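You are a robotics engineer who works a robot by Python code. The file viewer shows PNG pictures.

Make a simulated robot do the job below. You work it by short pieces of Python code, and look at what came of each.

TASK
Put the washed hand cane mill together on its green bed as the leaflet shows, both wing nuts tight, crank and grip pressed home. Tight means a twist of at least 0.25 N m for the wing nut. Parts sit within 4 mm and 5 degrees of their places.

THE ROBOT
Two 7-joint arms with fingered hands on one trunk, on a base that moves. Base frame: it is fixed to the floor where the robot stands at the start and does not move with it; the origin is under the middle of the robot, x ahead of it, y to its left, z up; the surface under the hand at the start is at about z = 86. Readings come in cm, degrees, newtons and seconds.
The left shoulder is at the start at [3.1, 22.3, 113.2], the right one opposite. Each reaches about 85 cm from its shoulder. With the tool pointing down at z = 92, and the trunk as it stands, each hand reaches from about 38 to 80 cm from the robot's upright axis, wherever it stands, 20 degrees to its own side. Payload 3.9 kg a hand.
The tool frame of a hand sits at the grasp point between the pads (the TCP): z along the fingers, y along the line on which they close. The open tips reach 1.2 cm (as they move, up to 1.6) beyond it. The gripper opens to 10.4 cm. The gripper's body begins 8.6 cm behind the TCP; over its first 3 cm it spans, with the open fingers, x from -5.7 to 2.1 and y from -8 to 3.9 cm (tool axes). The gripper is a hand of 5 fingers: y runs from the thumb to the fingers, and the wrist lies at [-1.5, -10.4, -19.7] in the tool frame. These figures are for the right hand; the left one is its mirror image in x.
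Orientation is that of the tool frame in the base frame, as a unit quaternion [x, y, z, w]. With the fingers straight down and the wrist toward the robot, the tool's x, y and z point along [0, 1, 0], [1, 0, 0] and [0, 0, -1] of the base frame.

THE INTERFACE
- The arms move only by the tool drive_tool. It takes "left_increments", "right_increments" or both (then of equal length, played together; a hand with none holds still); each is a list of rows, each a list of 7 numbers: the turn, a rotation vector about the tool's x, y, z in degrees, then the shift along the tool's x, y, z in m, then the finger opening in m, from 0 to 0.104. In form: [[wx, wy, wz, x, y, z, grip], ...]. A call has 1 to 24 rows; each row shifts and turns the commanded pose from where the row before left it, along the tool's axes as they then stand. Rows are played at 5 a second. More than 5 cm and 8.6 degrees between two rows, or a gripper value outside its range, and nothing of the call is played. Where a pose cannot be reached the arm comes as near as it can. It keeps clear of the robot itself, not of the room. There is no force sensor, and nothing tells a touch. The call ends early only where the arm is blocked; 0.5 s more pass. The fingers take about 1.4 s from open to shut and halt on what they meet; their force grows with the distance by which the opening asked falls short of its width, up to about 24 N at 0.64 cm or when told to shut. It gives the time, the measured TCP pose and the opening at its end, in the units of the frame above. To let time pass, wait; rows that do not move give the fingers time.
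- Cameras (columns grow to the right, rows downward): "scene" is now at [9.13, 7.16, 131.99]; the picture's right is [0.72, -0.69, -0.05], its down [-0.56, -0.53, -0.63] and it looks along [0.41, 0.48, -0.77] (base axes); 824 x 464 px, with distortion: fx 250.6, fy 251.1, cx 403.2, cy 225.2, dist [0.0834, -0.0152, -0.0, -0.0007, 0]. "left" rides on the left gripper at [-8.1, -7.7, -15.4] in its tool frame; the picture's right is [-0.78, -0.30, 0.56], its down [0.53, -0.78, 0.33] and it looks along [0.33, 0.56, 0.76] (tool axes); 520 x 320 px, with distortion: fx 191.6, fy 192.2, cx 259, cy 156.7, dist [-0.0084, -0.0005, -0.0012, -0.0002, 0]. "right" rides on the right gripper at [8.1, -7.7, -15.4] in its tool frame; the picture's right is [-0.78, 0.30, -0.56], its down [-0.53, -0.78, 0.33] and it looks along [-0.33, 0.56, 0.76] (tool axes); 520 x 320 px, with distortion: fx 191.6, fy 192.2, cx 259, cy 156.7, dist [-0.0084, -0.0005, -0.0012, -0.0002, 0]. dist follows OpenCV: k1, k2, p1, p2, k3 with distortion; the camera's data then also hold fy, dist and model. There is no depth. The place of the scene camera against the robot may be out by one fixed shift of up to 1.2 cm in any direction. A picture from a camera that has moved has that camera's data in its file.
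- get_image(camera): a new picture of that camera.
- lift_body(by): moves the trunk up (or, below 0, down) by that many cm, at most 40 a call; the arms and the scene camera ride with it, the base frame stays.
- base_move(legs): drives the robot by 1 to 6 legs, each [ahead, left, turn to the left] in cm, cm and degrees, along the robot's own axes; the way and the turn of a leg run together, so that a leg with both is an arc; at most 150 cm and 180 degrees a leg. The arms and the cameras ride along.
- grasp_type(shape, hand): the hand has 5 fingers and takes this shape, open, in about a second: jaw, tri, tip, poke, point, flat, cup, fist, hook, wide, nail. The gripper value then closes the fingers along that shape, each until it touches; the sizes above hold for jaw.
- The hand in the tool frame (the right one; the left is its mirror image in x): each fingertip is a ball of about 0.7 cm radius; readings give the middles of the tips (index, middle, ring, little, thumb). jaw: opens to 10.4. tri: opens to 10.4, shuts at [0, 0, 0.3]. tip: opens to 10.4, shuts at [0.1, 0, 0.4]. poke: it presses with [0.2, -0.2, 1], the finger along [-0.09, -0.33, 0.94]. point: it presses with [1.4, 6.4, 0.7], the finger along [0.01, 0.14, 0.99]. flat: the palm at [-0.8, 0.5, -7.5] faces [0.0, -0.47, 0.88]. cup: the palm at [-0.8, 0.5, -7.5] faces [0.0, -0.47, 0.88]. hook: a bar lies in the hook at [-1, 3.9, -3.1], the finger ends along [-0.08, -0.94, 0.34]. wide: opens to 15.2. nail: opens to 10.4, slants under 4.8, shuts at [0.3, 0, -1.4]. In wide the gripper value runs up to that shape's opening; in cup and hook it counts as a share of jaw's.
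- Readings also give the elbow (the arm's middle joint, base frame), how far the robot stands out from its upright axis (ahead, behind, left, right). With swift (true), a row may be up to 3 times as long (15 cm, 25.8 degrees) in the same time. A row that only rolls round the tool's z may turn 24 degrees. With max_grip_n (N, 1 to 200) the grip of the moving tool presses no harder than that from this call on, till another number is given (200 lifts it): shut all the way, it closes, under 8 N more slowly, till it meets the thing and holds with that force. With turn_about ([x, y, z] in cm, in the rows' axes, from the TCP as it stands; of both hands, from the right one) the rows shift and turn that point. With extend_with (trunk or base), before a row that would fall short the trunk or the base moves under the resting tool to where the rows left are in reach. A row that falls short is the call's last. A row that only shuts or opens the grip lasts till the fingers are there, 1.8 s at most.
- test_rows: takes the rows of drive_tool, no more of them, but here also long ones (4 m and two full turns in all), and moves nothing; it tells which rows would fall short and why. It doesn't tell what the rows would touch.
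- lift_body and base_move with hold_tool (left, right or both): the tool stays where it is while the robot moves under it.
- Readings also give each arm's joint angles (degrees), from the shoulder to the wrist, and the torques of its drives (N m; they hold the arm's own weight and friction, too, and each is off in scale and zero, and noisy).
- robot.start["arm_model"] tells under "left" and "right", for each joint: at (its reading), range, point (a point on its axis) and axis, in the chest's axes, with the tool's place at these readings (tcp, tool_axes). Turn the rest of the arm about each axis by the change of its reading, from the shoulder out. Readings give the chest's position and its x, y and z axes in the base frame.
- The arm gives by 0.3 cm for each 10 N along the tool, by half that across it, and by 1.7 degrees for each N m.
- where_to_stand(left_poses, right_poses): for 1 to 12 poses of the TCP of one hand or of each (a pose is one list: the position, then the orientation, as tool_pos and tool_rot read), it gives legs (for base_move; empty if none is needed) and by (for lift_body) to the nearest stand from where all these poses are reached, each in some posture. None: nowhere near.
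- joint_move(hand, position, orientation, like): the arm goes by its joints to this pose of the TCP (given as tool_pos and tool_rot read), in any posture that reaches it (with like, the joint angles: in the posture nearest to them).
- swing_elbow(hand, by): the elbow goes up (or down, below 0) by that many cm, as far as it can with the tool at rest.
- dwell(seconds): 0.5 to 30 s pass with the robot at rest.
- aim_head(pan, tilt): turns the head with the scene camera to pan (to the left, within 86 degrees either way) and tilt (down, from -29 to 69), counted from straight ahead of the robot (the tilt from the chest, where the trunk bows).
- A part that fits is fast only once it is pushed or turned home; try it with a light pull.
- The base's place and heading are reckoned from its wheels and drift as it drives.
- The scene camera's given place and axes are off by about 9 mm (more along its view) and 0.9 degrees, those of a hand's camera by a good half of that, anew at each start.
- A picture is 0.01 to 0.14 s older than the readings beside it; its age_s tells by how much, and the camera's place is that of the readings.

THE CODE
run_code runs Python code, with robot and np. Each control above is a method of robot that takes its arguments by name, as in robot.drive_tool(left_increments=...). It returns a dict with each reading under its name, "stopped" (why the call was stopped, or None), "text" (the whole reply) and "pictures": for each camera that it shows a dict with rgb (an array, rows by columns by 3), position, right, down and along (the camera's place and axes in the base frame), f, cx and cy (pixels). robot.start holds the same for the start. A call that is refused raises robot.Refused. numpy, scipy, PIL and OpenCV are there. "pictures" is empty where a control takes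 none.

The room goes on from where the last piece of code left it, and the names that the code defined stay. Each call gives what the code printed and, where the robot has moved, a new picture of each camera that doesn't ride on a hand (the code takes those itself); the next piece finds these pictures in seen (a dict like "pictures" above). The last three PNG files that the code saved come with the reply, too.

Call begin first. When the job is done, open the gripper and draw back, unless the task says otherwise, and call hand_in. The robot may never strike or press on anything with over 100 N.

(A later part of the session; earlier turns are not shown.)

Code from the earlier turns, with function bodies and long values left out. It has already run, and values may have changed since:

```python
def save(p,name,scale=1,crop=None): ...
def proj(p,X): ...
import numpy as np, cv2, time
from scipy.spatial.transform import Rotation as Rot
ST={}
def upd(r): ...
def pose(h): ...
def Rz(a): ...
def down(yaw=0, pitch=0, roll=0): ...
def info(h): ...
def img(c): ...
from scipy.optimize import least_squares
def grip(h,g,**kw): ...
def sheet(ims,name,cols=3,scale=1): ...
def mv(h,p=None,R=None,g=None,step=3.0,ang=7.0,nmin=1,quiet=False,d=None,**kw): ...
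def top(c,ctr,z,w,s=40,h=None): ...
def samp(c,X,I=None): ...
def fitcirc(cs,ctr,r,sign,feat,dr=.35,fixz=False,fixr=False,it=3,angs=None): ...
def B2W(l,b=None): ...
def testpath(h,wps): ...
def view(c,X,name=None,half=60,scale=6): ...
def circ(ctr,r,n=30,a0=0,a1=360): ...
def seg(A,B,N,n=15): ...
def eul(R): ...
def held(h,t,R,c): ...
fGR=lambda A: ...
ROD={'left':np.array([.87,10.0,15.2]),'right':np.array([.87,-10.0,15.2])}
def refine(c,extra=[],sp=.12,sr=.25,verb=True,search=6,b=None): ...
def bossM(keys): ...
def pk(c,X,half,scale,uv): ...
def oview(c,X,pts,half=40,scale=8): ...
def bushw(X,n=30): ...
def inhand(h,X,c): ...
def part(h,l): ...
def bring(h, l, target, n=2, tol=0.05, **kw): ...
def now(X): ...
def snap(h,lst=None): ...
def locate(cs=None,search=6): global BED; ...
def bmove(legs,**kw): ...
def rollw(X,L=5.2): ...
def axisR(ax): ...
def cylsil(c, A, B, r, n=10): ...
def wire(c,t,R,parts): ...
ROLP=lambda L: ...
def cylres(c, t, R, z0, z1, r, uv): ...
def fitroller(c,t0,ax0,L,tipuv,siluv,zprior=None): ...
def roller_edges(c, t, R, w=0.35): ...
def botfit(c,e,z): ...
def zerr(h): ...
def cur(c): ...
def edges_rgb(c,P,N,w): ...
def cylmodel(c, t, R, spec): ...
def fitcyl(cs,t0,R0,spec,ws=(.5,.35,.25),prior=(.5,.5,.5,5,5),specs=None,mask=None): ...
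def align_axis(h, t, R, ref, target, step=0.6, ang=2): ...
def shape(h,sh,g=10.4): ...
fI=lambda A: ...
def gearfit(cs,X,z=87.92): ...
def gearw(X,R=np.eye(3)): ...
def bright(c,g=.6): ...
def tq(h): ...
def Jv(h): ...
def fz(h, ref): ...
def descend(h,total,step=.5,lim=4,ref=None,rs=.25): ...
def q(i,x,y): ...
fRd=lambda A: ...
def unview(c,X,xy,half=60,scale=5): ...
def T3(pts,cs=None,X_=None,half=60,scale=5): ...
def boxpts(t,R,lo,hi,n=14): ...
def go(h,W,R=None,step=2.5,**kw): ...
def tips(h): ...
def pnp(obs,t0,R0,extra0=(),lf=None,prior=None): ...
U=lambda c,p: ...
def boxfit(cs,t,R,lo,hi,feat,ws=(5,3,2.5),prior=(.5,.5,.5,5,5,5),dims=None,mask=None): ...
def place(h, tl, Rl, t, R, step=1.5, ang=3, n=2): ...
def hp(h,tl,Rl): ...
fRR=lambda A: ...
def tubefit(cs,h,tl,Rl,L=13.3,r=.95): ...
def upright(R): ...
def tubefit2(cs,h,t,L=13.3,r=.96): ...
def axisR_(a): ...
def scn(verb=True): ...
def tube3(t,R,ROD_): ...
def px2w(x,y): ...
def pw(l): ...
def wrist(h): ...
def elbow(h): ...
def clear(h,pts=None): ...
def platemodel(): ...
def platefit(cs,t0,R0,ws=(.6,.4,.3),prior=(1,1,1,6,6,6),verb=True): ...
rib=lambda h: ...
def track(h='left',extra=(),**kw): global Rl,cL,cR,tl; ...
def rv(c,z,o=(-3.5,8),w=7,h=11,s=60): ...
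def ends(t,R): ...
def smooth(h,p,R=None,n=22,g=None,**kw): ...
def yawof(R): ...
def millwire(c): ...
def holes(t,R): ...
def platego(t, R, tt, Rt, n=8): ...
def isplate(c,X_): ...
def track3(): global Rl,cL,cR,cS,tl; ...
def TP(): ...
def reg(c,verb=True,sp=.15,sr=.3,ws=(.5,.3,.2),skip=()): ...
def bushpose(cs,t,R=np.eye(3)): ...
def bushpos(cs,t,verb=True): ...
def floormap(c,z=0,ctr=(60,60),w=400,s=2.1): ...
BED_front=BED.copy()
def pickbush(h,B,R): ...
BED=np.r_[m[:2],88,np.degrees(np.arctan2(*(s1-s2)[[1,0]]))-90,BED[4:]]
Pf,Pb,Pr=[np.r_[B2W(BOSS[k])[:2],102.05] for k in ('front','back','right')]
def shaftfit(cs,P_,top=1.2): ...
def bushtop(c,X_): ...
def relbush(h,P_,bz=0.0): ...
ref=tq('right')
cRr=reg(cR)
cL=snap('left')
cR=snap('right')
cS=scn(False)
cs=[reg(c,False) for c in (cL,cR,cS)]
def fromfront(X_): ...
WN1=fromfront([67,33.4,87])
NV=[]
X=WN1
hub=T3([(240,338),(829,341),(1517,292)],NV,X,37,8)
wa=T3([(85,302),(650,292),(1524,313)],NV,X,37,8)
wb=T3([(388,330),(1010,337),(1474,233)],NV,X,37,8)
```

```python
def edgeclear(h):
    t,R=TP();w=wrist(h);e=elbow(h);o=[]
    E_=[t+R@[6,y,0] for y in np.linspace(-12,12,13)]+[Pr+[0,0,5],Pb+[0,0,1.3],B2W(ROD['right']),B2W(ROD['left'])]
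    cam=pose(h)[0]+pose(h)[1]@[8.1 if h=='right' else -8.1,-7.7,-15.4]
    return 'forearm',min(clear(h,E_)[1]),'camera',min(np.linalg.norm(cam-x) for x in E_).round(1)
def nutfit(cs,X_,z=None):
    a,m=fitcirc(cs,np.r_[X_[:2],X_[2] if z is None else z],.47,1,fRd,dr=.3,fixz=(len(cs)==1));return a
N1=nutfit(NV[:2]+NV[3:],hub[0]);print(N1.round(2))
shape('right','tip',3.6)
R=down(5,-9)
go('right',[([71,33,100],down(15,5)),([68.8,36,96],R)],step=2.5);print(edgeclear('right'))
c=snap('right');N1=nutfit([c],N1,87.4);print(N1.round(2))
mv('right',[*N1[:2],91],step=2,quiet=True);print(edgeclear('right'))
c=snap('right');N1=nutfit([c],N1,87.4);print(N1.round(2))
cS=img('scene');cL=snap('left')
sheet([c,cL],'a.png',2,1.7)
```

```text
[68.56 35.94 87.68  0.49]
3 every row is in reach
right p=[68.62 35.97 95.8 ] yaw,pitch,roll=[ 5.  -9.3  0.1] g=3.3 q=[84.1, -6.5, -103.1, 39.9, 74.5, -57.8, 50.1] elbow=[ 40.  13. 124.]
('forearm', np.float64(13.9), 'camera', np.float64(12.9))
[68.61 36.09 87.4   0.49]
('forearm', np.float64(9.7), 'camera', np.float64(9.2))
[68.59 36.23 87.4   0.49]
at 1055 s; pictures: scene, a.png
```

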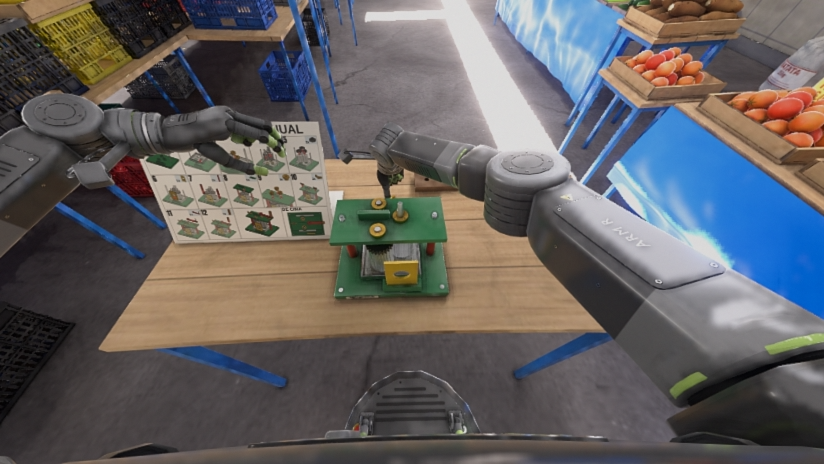

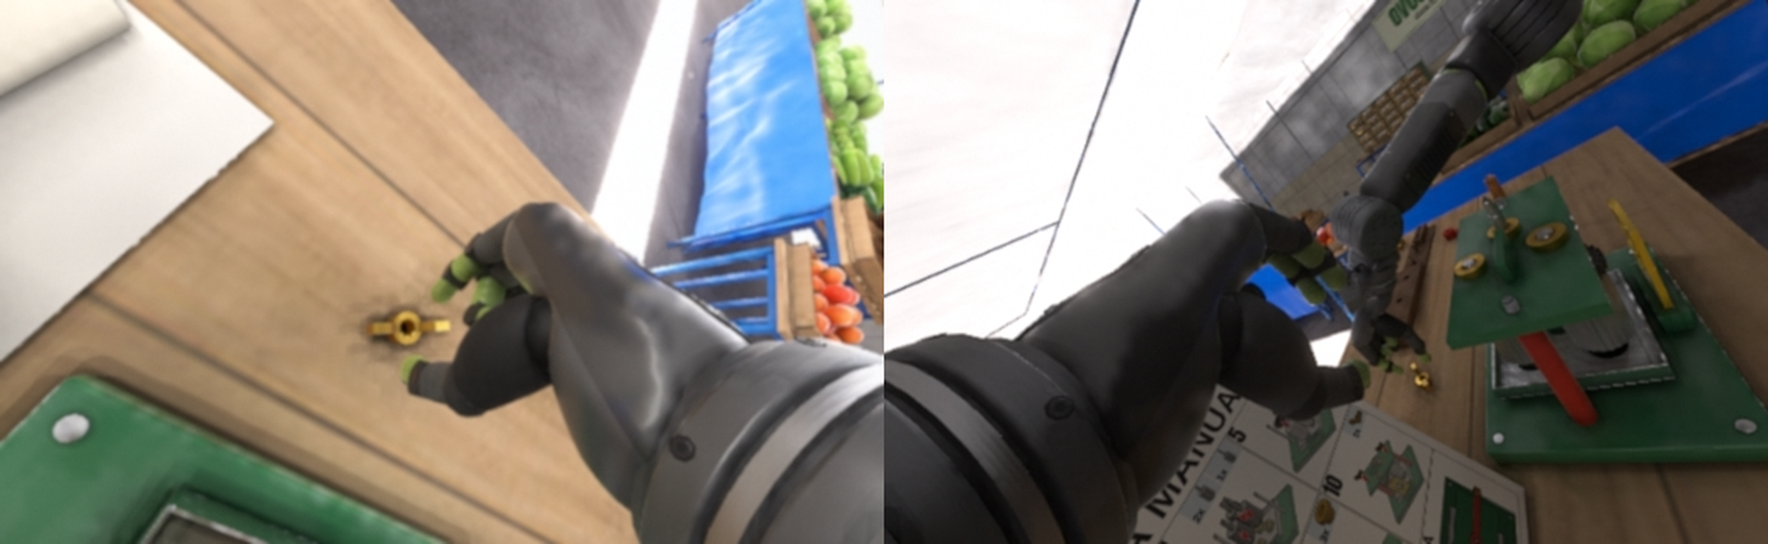

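```python
wd=np.array([np.cos(np.radians(-55.5)),np.sin(np.radians(-55.5)),0])
Wp=np.r_[N1[:2]+[0,-.08],88.2]+2.05*wd;R=down(28,-7)
go('right',[(Wp+[0,0,3.5],R)],g=2.0,step=1.5);print(edgeclear('right'))
mv('right',Wp+[0,0,.5],step=1,quiet=True);bring('right',np.zeros(3),Wp,step=.5);print(edgeclear('right'))
c0=snap('right')
grip('right',0,max_grip_n=10);upd(robot.dwell(seconds=1.0));tips('right');c1=snap('right')
mv('right',d=[0,0,1.5],step=.5);c2=snap('right')
sheet([view(c,c['tp'],half=49,scale=6) for c in (c0,c1,c2)],'a.png',3)
```

```text
1 every row is in reach
right p=[69.57 34.38 91.49] yaw,pitch,roll=[27.8 -7.3 -0.1] g=1.84 q=[76.4, -3.0, -91.7, 36.3, 74.4, -49.5, 16.4] elbow=[ 39.  12. 119.]
('forearm', np.float64(12.1), 'camera', np.float64(8.1))
at [69.79 34.5  88.19] off [ 0.03  0.04 -0.01]
('forearm', np.float64(9.2), 'camera', np.float64(6.4))
[[0.17, 0.78, 0.46], [-0.85, -0.29, -5.76], [-2.47, -0.58, -6.5], [-3.73, -0.63, -7.02], [0.0, -0.72, 0.17]]
right p=[69.79 34.39 89.7 ] yaw,pitch,roll=[27.7 -7.2 -0.1] g=0.28 q=[74.2, -5.2, -90.2, 31.1, 74.0, -47.9, 13.0] elbow=[ 39.  13. 118.] err [-0.19 -0.02 -0.2 ] [-0.2  0.1 -0.3]
at 1062 s; pictures: scene, a.png
```

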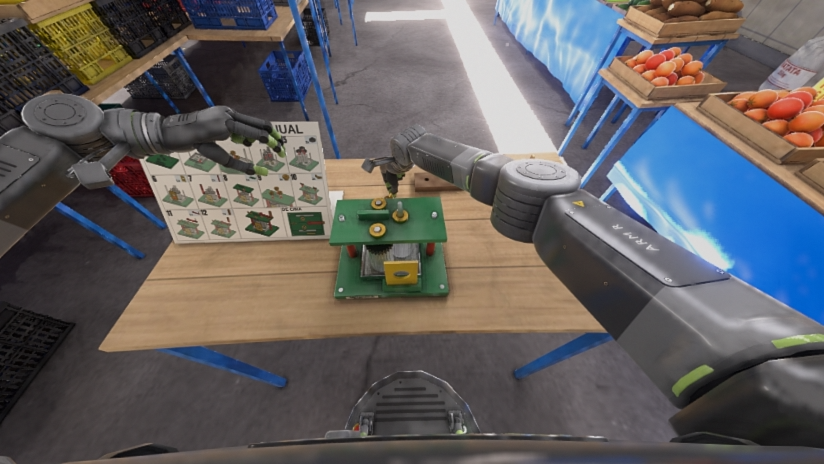

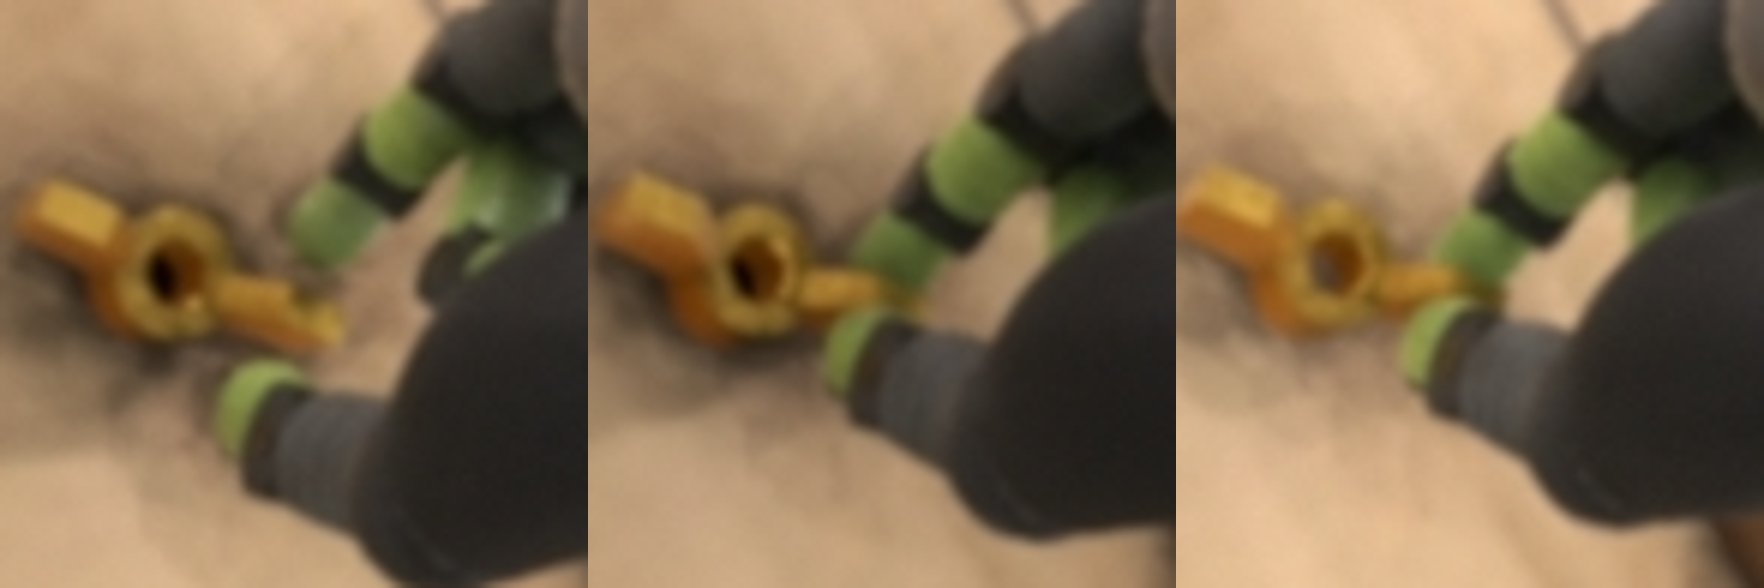

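```python
go('right',[([70,33,98],R),([68,16,100],down(15,-7)),([54,3,94],down(-10,-7))],step=3)
mv('right',[54,3,88.8],step=1.5,quiet=True)
F=descend('right',.8,step=.2,lim=2.5)
grip('right',2.2);upd(robot.dwell(seconds=.6))
mv('right',d=[0,0,5],step=1.5);c=snap('right')
N1=nutfit([c],np.array([54.3,5.0,87.5]));print(N1.round(2))
sheet([view(c,N1[:3],half=49,scale=6),top(c,N1,87.5,8,s=73),top(c,N1,88.5,8,s=73)],'a.png',3)
```

```text
5 every row is in reach
right p=[53.82  3.11 94.06] yaw,pitch,roll=[-9.9 -6.9 -0.1] g=0.24 q=[78.3, 58.5, -96.6, 109.1, 48.9, -64.6, 72.5] elbow=[ 26. -19. 122.]
  z=88.44 lag=-0.17 F=-1.3 g=0.26
  z=88.39 lag=-0.02 F=-0.0 g=0.26
  z=88.22 lag=0.01 F=1.5 g=0.26
  z=88.05 lag=0.04 F=2.0 g=0.33
right p=[53.78  3.01 92.77] yaw,pitch,roll=[-9.9 -6.9 -0.1] g=2.1 q=[76.5, 58.1, -96.5, 108.3, 47.4, -63.7, 73.0] elbow=[ 26. -19. 122.] err [-0.22  0.01 -0.23] [-0.2 -0.1  0.1]
[54.31  4.66 87.5   0.66]
at 1075 s; pictures: scene, a.png
```

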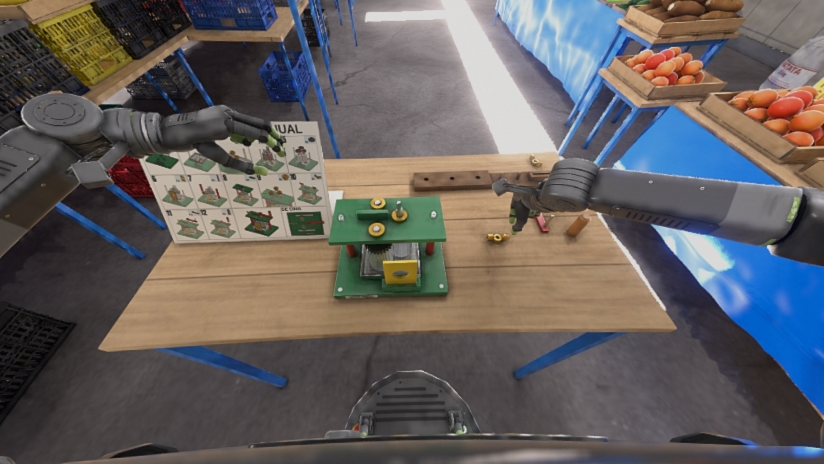

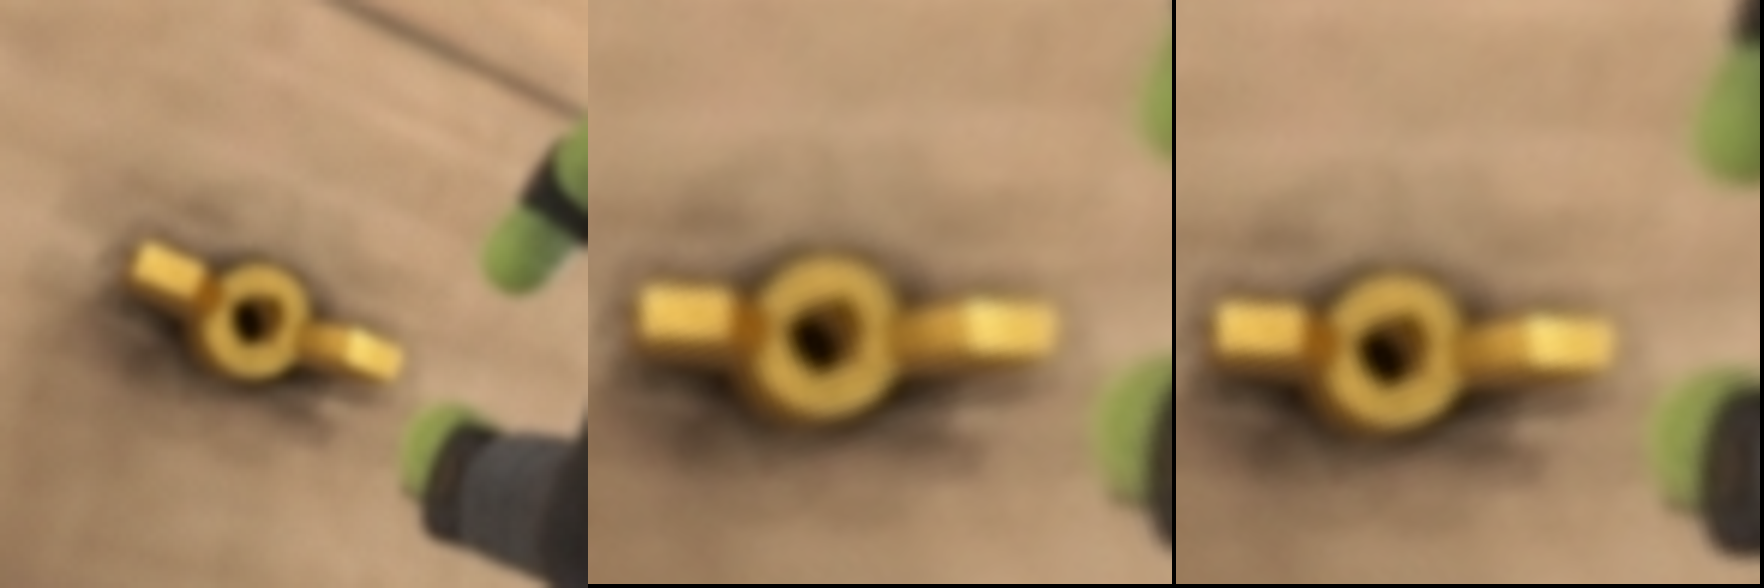

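```python
def nutmodel():
    P_=[];N_=[]
    a,n=circ([0,0,1.5],1.1,24);m=np.abs(a[:,0])>.55;P_.append(a[m]);N_.append(n[m])
    a,n=circ([0,0,1.5],.5,14);P_.append(a);N_.append(-n)
    for s in (1,-1):
        for x in (1,-1):
            a,n=seg([x*.32,s*1.65,2.55],[x*.32,s*2.55,2.55],[x,0,0],5);P_.append(a);N_.append(n)
        a,n=seg([-.18,s*2.72,2.55],[.18,s*2.72,2.55],[0,s,0],3);P_.append(a);N_.append(n)
    return np.concatenate(P_),np.concatenate(N_)
NP,NN=nutmodel()
def nutpose(cs,t0,R0,ws=(.45,.3,.2),prior=(1,1,.02,.05,.05,15),verb=True):
    x=np.zeros(6)
    def T(x): return np.array(t0)+x[:3],Rot.from_rotvec(x[3:],degrees=True).as_matrix()@R0
    for w in ws:
        t,R=T(x);E=[]
        for c in cs:
            Pw=NP@R.T+t;Nw=NN@R.T
            good,uv=edges_rgb(c,Pw,Nw,w)
            A=c['rgb'].astype('f');r_,g_,b_=[samp(c,(Pw-.22*Nw)[:,None,:],A[...,i].copy())[:,0] for i in range(3)]
            good=good&(r_>1.05*g_)&(g_>1.25*b_)
            if good.sum()<2:continue
            a=proj(c,Pw[good]);tg=proj(c,Pw[good]+.05*np.cross(Nw[good],R[:,2]))-a;tg/=np.linalg.norm(tg,axis=1)[:,None]
            E.append((c,NP[good],uv[good],np.c_[-tg[:,1],tg[:,0]]))
        def res(x):
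            t,R=T(x);return np.r_[np.concatenate([((proj(c,P_@R.T+t)-uv)*n).sum(1) for c,P_,uv,n in E]),1.0*x/np.array(prior)]
        f=least_squares(res,x,loss='soft_l1',f_scale=.5);x=f.x
    t,R=T(x)
    if verb: print('nut',t.round(2),'wings',(yawof(R)+90).round(1),'axis',R[:,2].round(3),[len(e[1]) for e in E],np.median(np.abs(f.fun[:-6])).round(2))
    return t,R
tN,RN=nutpose([c],[54.9,5.4,85.95],Rz(-2))
nutpose([NV[0],NV[1],NV[3]],[68.6,36,85.95],Rz(-145.5),prior=(1,1,1,.05,.05,15))
RODL,RODR=B2W(ROD['left']),B2W(ROD['right']);print(RODL.round(2),RODR.round(2))
a=oview(c,tN+[0,0,1.5],[NP@RN.T+tN],half=30,scale=10)
shape('right','tri',7.0)
go('right',[([54.9,5.4,96],down(40,0)),([54.9,5.4,96],down(88,0))],step=3)
for y0,y1 in ((120,-30),(135,-45),(150,-30),(100,-80)):
    print(y0,y1,end=' ');testpath('right',[([54,8,112],down(88,0)),([*RODR[:2],110],down(y0,0)),([*RODR[:2],105],down(y0,0)),([*RODR[:2],105],down((y0+y1)/2,0)),([*RODR[:2],105],down(y1,0))])
c=snap('right');tN,RN=nutpose([c],tN,RN)
sheet([a,oview(c,tN+[0,0,1.5],[NP@RN.T+tN],half=30,scale=10)],'a.png',2)
```

```text
nut [54.57  5.5  85.95] wings 92.2 axis [-0. -0.  1.] [45] 0.51
nut [68.66 36.   85.9 ] wings -55.0 axis [ 0. -0.  1.] [56, 56, 55] 0.4
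[ 49.01  44.4  103.22] [ 49.24  24.4  103.22]
5 every row is in reach
right p=[54.67  5.55 95.9 ] yaw,pitch,roll=[88. -0.  0.] g=6.96 q=[77.4, 52.9, -90.1, 80.0, 120.0, -63.1, -72.4] elbow=[ 28. -17. 122.]
120 -30 11 every row is in reach
135 -45 13 every row is in reach
150 -30 14 every row is in reach
100 -80 13 every row is in reach
nut [54.22  5.56 85.95] wings 94.2 axis [ 0. -0.  1.] [56] 0.71
at 1081 s; pictures: scene, a.png
```

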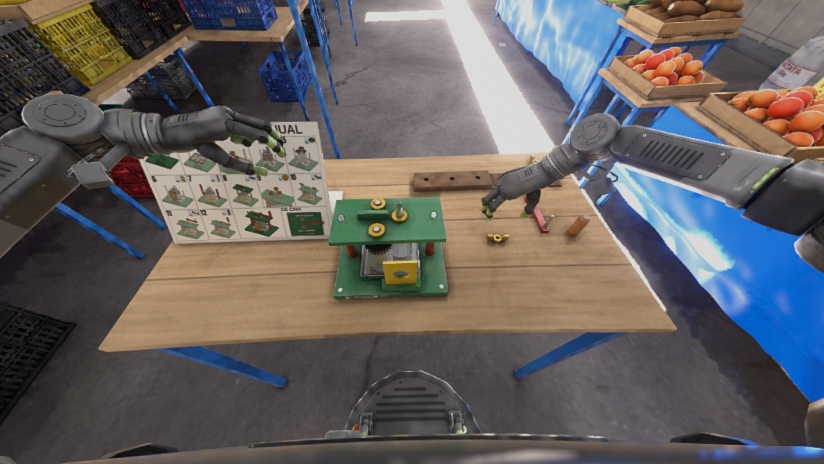

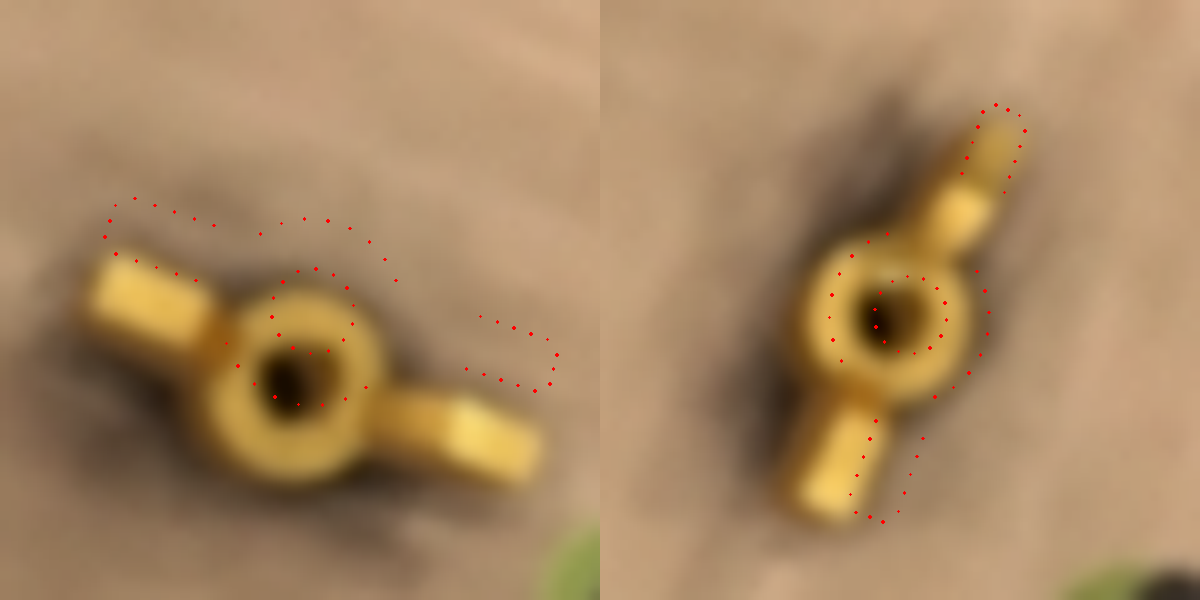

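```python
tN,RN=nutpose([c],[53.75,5.45,85.95],Rz(-1));yw=yawof(RN)+90
a=oview(c,tN+[0,0,1.5],[NP@RN.T+tN],half=30,scale=10)
R=down(yw,0)
mv('right',[*tN[:2],91.5],R,step=1.5,quiet=True);c=snap('right');tN,RN=nutpose([c],tN,RN);yw=yawof(RN)+90;R=down(yw,0)
G=np.r_[tN[:2],88.2]-R[:,1]*.15
mv('right',G+[0,0,.5],R,step=1,quiet=True);bring('right',np.zeros(3),G,step=.5)
c0=snap('right')
grip('right',0,max_grip_n=14);upd(robot.dwell(seconds=1.0));print(info('right'));tips('right')
c1=snap('right');t1,R1=nutpose([c1],tN,RN)
mv('right',d=[0,0,2.5],step=.6);tips('right');c2=snap('right');t2,R2=nutpose([c2],t1+c2['tp']-c1['tp'],R1)
sheet([view(k,k['tp'],half=49,scale=6) for k in (c0,c1,c2)],'a.png',3)
```

```text
nut [54.    5.4  85.95] wings 87.1 axis [0. 0. 1.] [56] 0.26
nut [54.04  5.36 85.95] wings 87.4 axis [-0.  0.  1.] [56] 0.36
at [54.11  5.11 88.21] off [ 0.08 -0.11  0.01]
right p=[54.11  5.09 88.22] yaw,pitch,roll=[87.3 -0.2  0. ] g=3.39 q=[69.1, 50.3, -90.9, 74.8, 120.0, -56.9, -78.9] elbow=[ 29. -16. 119.]
[[0.96, 2.9, 0.35], [-0.85, 0.84, 0.37], [-2.49, -0.67, -5.82], [-3.59, -0.82, -6.39], [0.07, -3.26, 0.3]]
nut [54.11  5.25 85.95] wings 80.9 axis [-0. -0.  1.] [51] 0.82
right p=[53.97  5.06 90.81] yaw,pitch,roll=[87.3 -0.2  0. ] g=2.59 q=[71.4, 51.9, -90.1, 77.6, 119.2, -58.8, -76.0] elbow=[ 29. -17. 120.] err [-0.36 -0.14 -0.06] [-0.2  0.  -0. ]
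[[0.96, 2.9, 0.35], [-0.83, -0.03, 0.18], [-2.6, -0.42, -6.62], [-3.7, -0.48, -7.11], [0.01, -2.79, 0.29]]
nut [53.94  5.43 88.54] wings 88.4 axis [0. 0. 1.] [49] 0.88
at 1089 s; pictures: scene, a.png
```

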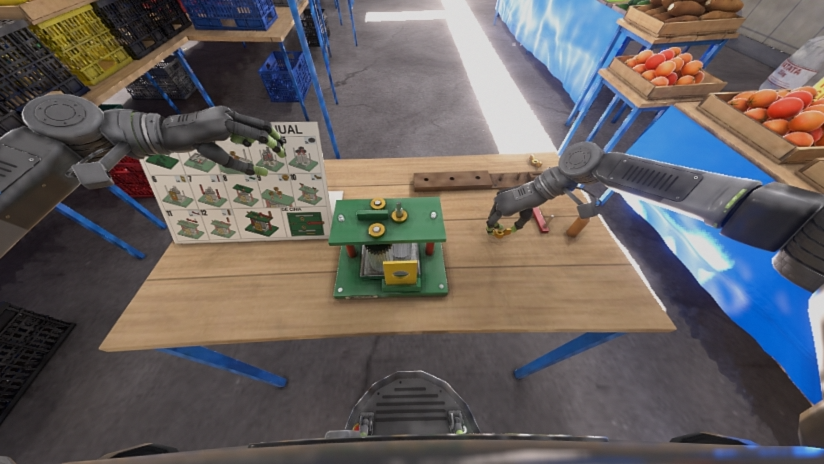

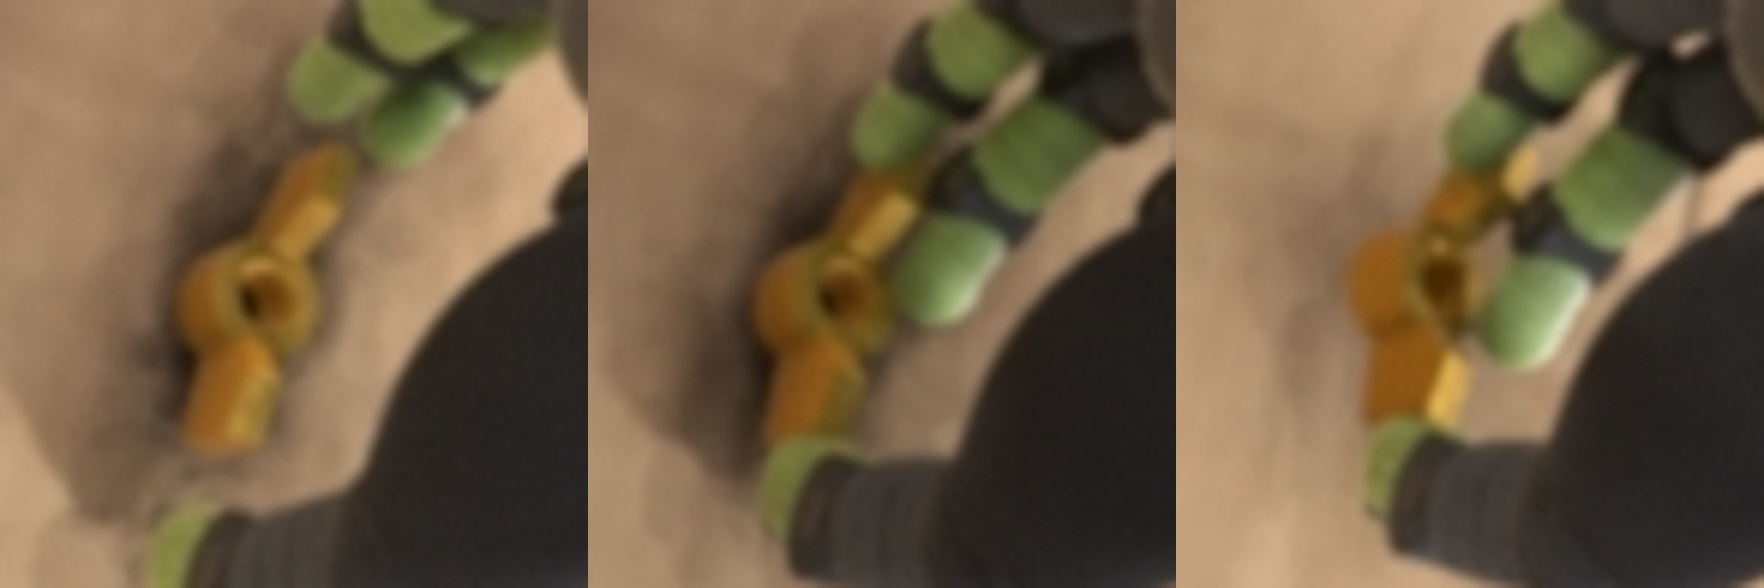

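```python
mv('right',d=[0,0,-2.0],step=.6,quiet=True)
F=descend('right',.6,step=.2,lim=2)
c0=snap('right')
grip('right',5.4);upd(robot.dwell(seconds=.6));c1=snap('right')
grip('right',7.0);mv('right',d=[0,0,4],step=1.2);c2=snap('right')
sheet([view(k,tN+[0,0,1.5],half=49,scale=6) for k in (c0,c1,c2)],'a.png',3)
```

```text
z=88.57 lag=-0.13 F=0.0 g=2.57
  z=88.38 lag=-0.12 F=0.3 g=2.57
  z=88.33 lag=0.03 F=2.4 g=2.51
right p=[54.11  5.19 92.18] yaw,pitch,roll=[87.3 -0.2  0. ] g=6.76 q=[73.2, 52.6, -90.4, 79.0, 119.3, -59.6, -74.5] elbow=[ 28. -17. 120.] err [-0.21 -0.   -0.09] [-0.2  0.  -0. ]
at 1096 s; pictures: scene, a.png
```

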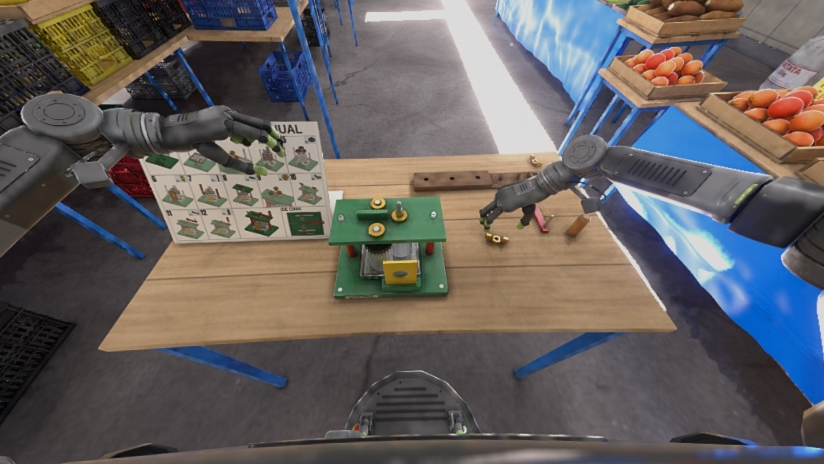

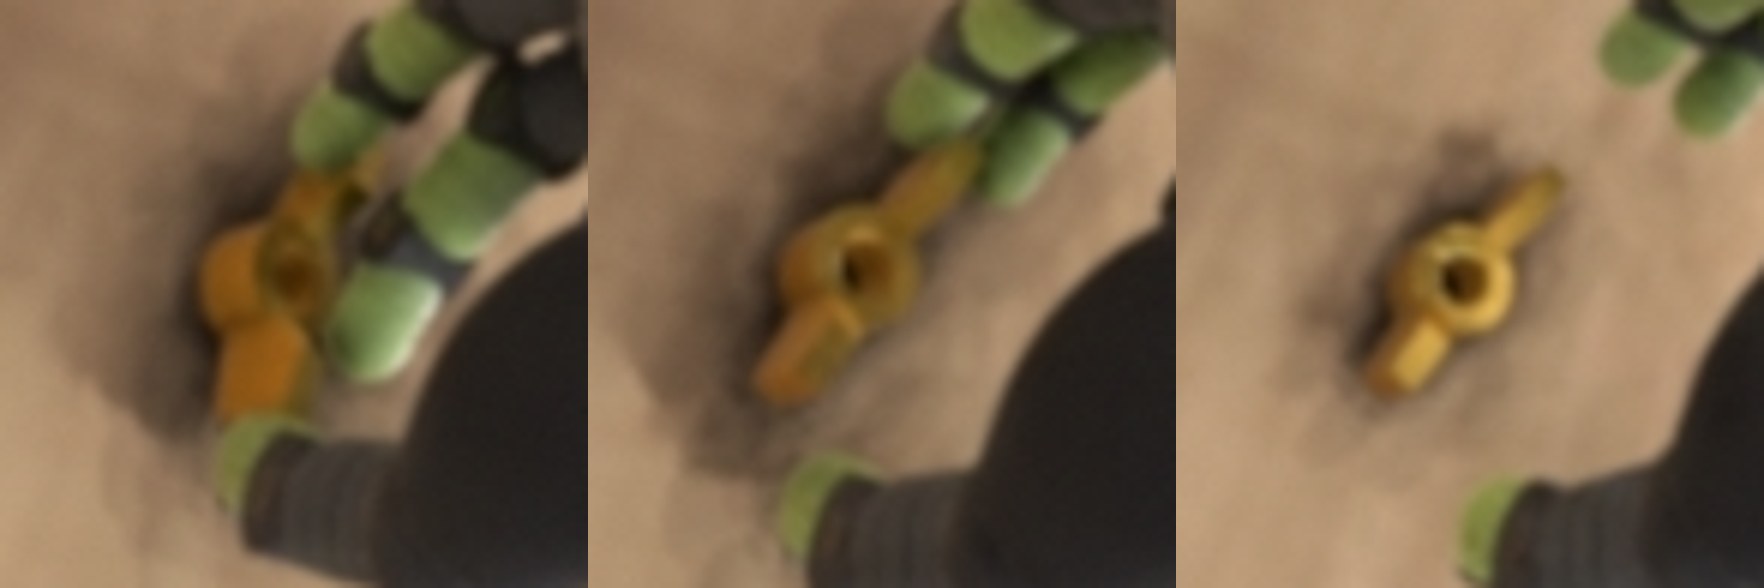

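```python
import inspect
print(pose('right'), pose('left'))
```

```text
(array([54.11,  5.19, 92.18]), array([[-1.  ,  0.05, -0.  ],
       [ 0.05,  1.  , -0.  ],
       [ 0.  , -0.  , -1.  ]])) (array([ 54.06,  56.03, 114.02]), array([[ 0.94,  0.27,  0.21],
       [ 0.34, -0.74, -0.58],
       [ 0.  ,  0.62, -0.79]]))
at 1096 s; pictures: none, as the robot has not moved
```

```python
shape('right','tip',3.8)
NV=[]
snap('right',NV)
go('right',[(np.array([54.0,5.4,92.5]),down(135,0,0))])
snap('right',NV)
go('right',[(np.array([54.0,5.4,92.5]),down(170,0,0))]) if testpath('right',[(np.array([54.0,5.4,92.5]),down(170,0,0))]) else None
snap('right',NV)
print(tips('right'))
sheet([view(c,[54,5.6,87],half=45,scale=6) for c in NV],'a.png')
sheet(NV,'b.png')
```

```text
2 every row is in reach
right p=[53.76  5.47 92.3 ] yaw,pitch,roll=[134.9   0.1  -0.1] g=3.7 q=[76.2, 36.8, -92.2, 58.2, 119.9, -91.1, -116.7] elbow=[ 34. -11. 120.]
2 every row is in reach
2 every row is in reach
right p=[53.75  5.43 92.26] yaw,pitch,roll=[169.9   0.2  -0. ] g=3.7 q=[78.3, 27.3, -96.5, 51.5, 110.2, -104.8, -145.1] elbow=[ 37.  -5. 120.]
[[0.11, 2.49, 0.42], [-0.84, -0.41, -4.68], [-2.45, -0.86, -5.5], [-3.72, -0.83, -6.15], [0.0, -2.77, 0.32]]
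None
at 1103 s; pictures: scene, a.png, b.png
```

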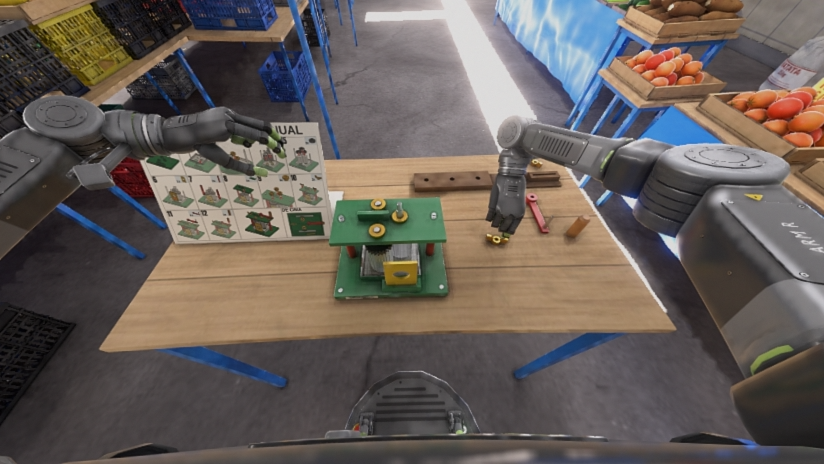

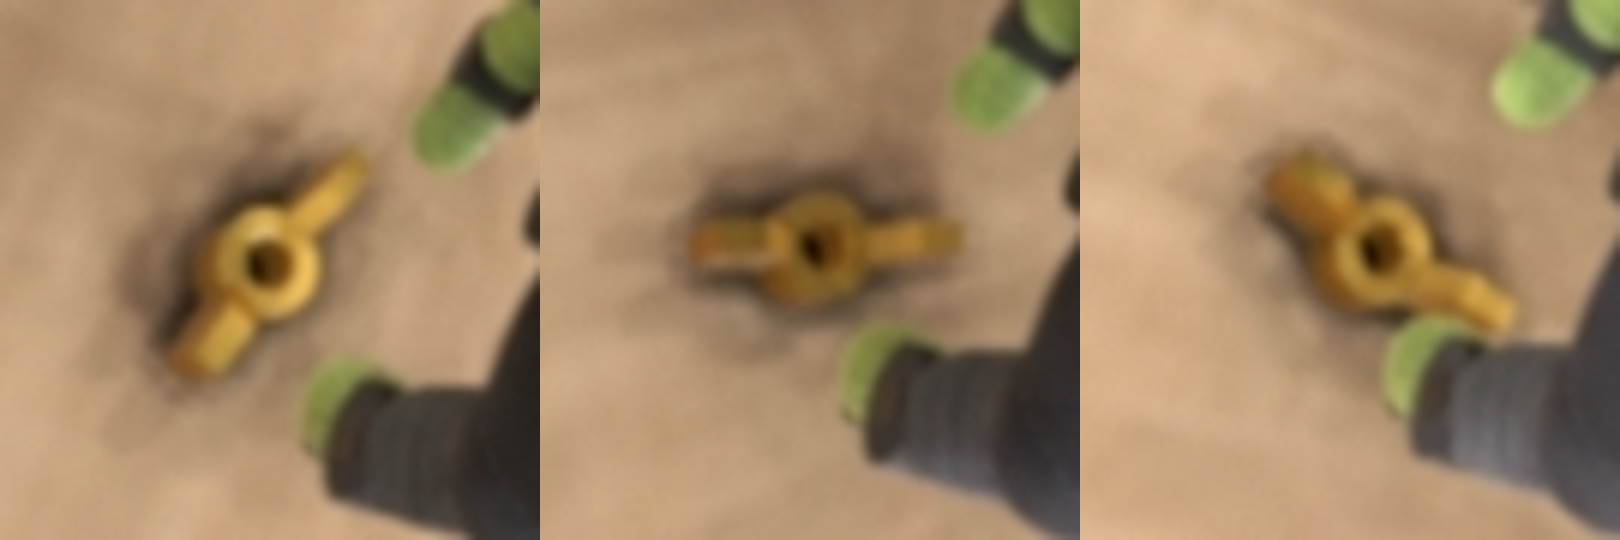

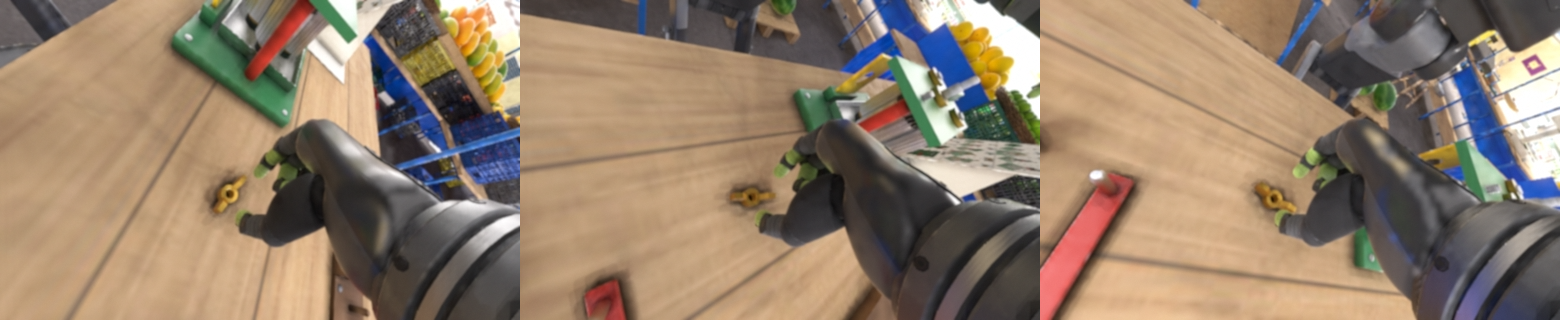

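```python
Xh=T3([(268,263),(275,245),(300,248)],NV,np.array([54,5.6,87]),45,6);print(Xh)
Xh=np.array(Xh[0] if isinstance(Xh,tuple) else Xh)
tN,RN=nutpose(NV,np.r_[Xh[:2],85.95],Rz(75-90),prior=(1,1,.3,.05,.05,15))
tN,RN=nutpose(NV,tN,RN,prior=(1,1,.3,.05,.05,15))
sheet([oview(c,tN,[NP@RN.T+tN],half=35,scale=8) for c in NV],'a.png')
print(NP.shape,np.unique(NP[:,2].round(2)))
print(robot.start.keys())
print(ST['text'] if 'text' in ST else ST.keys())
```

```text
(array([53.52,  5.58, 87.62]), [array([-0.12, -0.31]), array([ 1.05, -0.03]), array([-1.13, -0.35])])
nut [53.55  5.63 86.14] wings 73.4 axis [0. 0. 1.] [56, 55, 56] 0.56
nut [53.55  5.64 86.12] wings 73.5 axis [0. 0. 1.] [56, 55, 56] 0.62
(56, 3) [1.5  2.55]
dict_keys(['stopped', 'text', 'time_s', 'left_tool_pos', 'left_tool_rot', 'left_grip_width', 'left_shape', 'left_fingertips', 'left_joint angles', 'left_joint torques', 'left_elbow', 'right_tool_pos', 'right_tool_rot', 'right_grip_width', 'right_shape', 'right_fingertips', 'right_joint angles', 'right_joint torques', 'right_elbow', 'trunk travel left (down, up)', 'robot x, y, heading', 'stands out', 'chest position', 'chest axes', 'head pan, tilt', 'pictures', 'arm_model'])
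time_s: 1102.9
left_tool_pos: [30.39, 71.73, 114.0]
left_tool_rot: [0.885, 0.332, 0.114, 0.305]
left_grip_width: 4.2
left_shape: tri
left_fingertips: [[-0.92, 2.82, 0.45], [0.94, 2.83, 0.37], [2.47, -0.74, -5.58], [3.62, -0.8, -6.22], [0.01, -2.94, 0.31]]
left_joint angles: [49.7, 66.9, -42.3, 90.6, 141.2, -58.9, -68.8]
left_joint torques: [11.44, 7.26, 7.88, 1.37, 0.96, 0.3, 0.05]
left_elbow: [-11.8, 83.2, 118.87]
right_tool_pos: [48.23, 24.33, 92.26]
right_tool_rot: [0.771, -0.637, -0.001, 0.001]
right_grip_width: 3.7
right_shape: tip
right_fingertips: [[0.11, 2.49, 0.42], [-0.84, -0.41, -4.68], [-2.45, -0.86, -5.5], [-3.72, -0.83, -6.15], [0.0, -2.77, 0.32]]
right_joint angles: [78.3, 27.3, -96.5, 51.5, 110.2, -104.8, -145.1]
right_joint torques: [14.34, 1.14, 3.85, 0.23, 0.43, -0.4, 0.05]
right_elbow: [36.3, 8.19, 120.4]
right joints allow a turn about the tool's z of: [120.0, -40.0]
trunk travel left (down, up): [-38.0, 1.1]
robot x, y, heading: [-4.56, 30.33, 21.0]
stands out: [63.8, 30.8, 59.0, 42.2]
chest position: [-7.25, 29.38, 126.7]
chest axes: [[0.9323, 0.3618, -0.0025], [-0.3618, 0.9323, -0.0008], [0.002, 0.0017, 1.0]]
head pan, tilt: [-0.1, 52.0]
at 1103 s; pictures: a.png
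```

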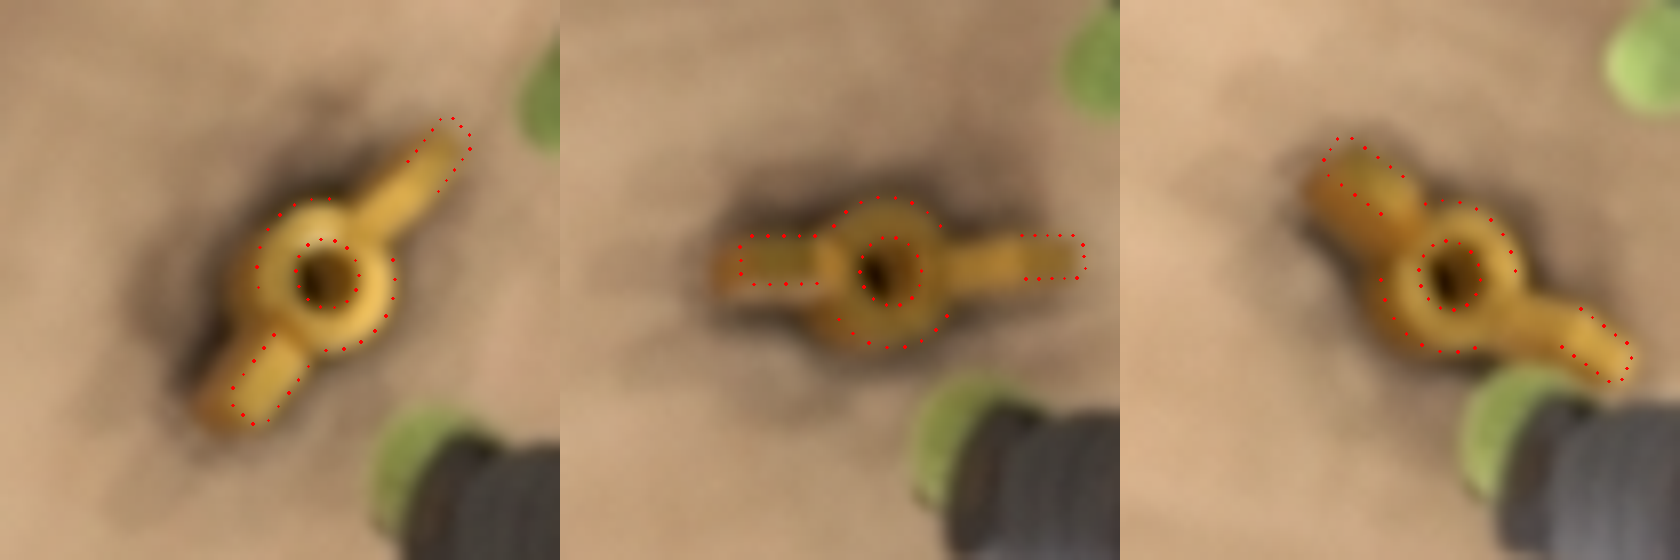

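```python
G=np.array([53.55,5.64,87.4])
go('right',[(G+[0.2,0,2.5],down(163.5,0,0))])
bring('right',np.array([0.05,-0.1,0]),G+[0,0,2.0])
mv('right',d=[0,0,-1.5],step=.6)
bring('right',np.array([0.05,-0.1,0]),G+[0,0,.4])
c=snap('right')
t,R=nutpose([c],tN,RN,prior=(1,1,.02,.05,.05,15))
print(held('right',t,R,c)[0].round(2),tips('right'))
p,Rh=pose('right')
T_=np.array(ST['right_fingertips'])
sheet([oview(c,tN,[NP@R.T+t,T_[[0,4]]@Rh.T+p],half=45,scale=8)],'a.png')
```

```text
1 every row is in reach
right p=[53.49  5.7  89.74] yaw,pitch,roll=[163.5   0.3   0.2] g=3.7 q=[75.1, 27.2, -95.3, 49.2, 110.8, -101.5, -141.5] elbow=[ 37.  -5. 119.]
at [53.51  5.7  89.48] off [-0.04  0.06  0.08]
right p=[53.39  5.76 87.93] yaw,pitch,roll=[163.6   0.2   0.2] g=3.7 q=[73.3, 25.9, -95.2, 47.0, 109.8, -100.4, -142.9] elbow=[ 37.  -5. 118.] err [-0.22  0.03 -0.17] [-0.1  0.2  0.1]
at [53.61  5.58 87.79] off [ 0.06 -0.06 -0.01]
nut [53.57  5.63 86.12] wings 72.9 axis [0. 0. 1.] [45] 0.8
[[0.11, 2.49, 0.42], [-0.84, -0.41, -4.68], [-2.45, -0.86, -5.5], [-3.72, -0.83, -6.15], [0.0, -2.77, 0.32]]
[ 0.   -0.05  1.67] None
at 1107 s; pictures: scene
```

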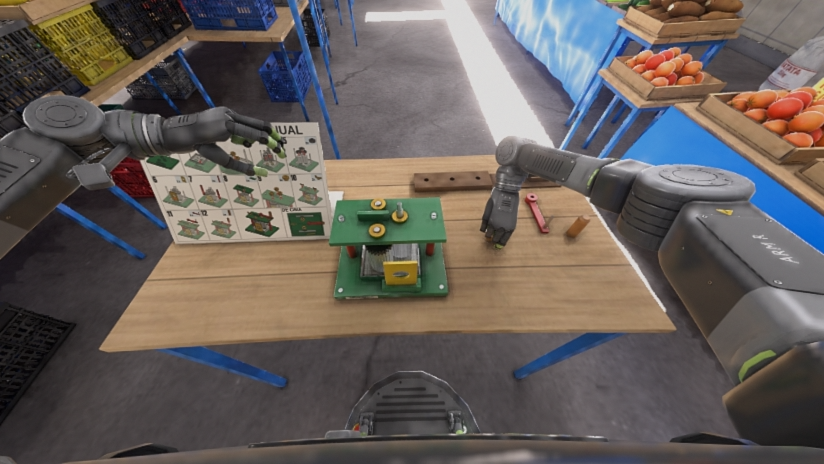

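```python
import os;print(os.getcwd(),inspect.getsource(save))
sheet([oview(c,tN,[NP@R.T+t,T_[[0,4]]@Rh.T+p],half=45,scale=8)],'c.png')
```

```text
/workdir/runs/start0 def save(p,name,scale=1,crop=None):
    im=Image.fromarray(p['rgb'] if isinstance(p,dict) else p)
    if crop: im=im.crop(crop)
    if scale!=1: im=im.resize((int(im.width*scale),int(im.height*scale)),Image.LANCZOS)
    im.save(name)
at 1107 s; pictures: none, as the robot has not moved
```

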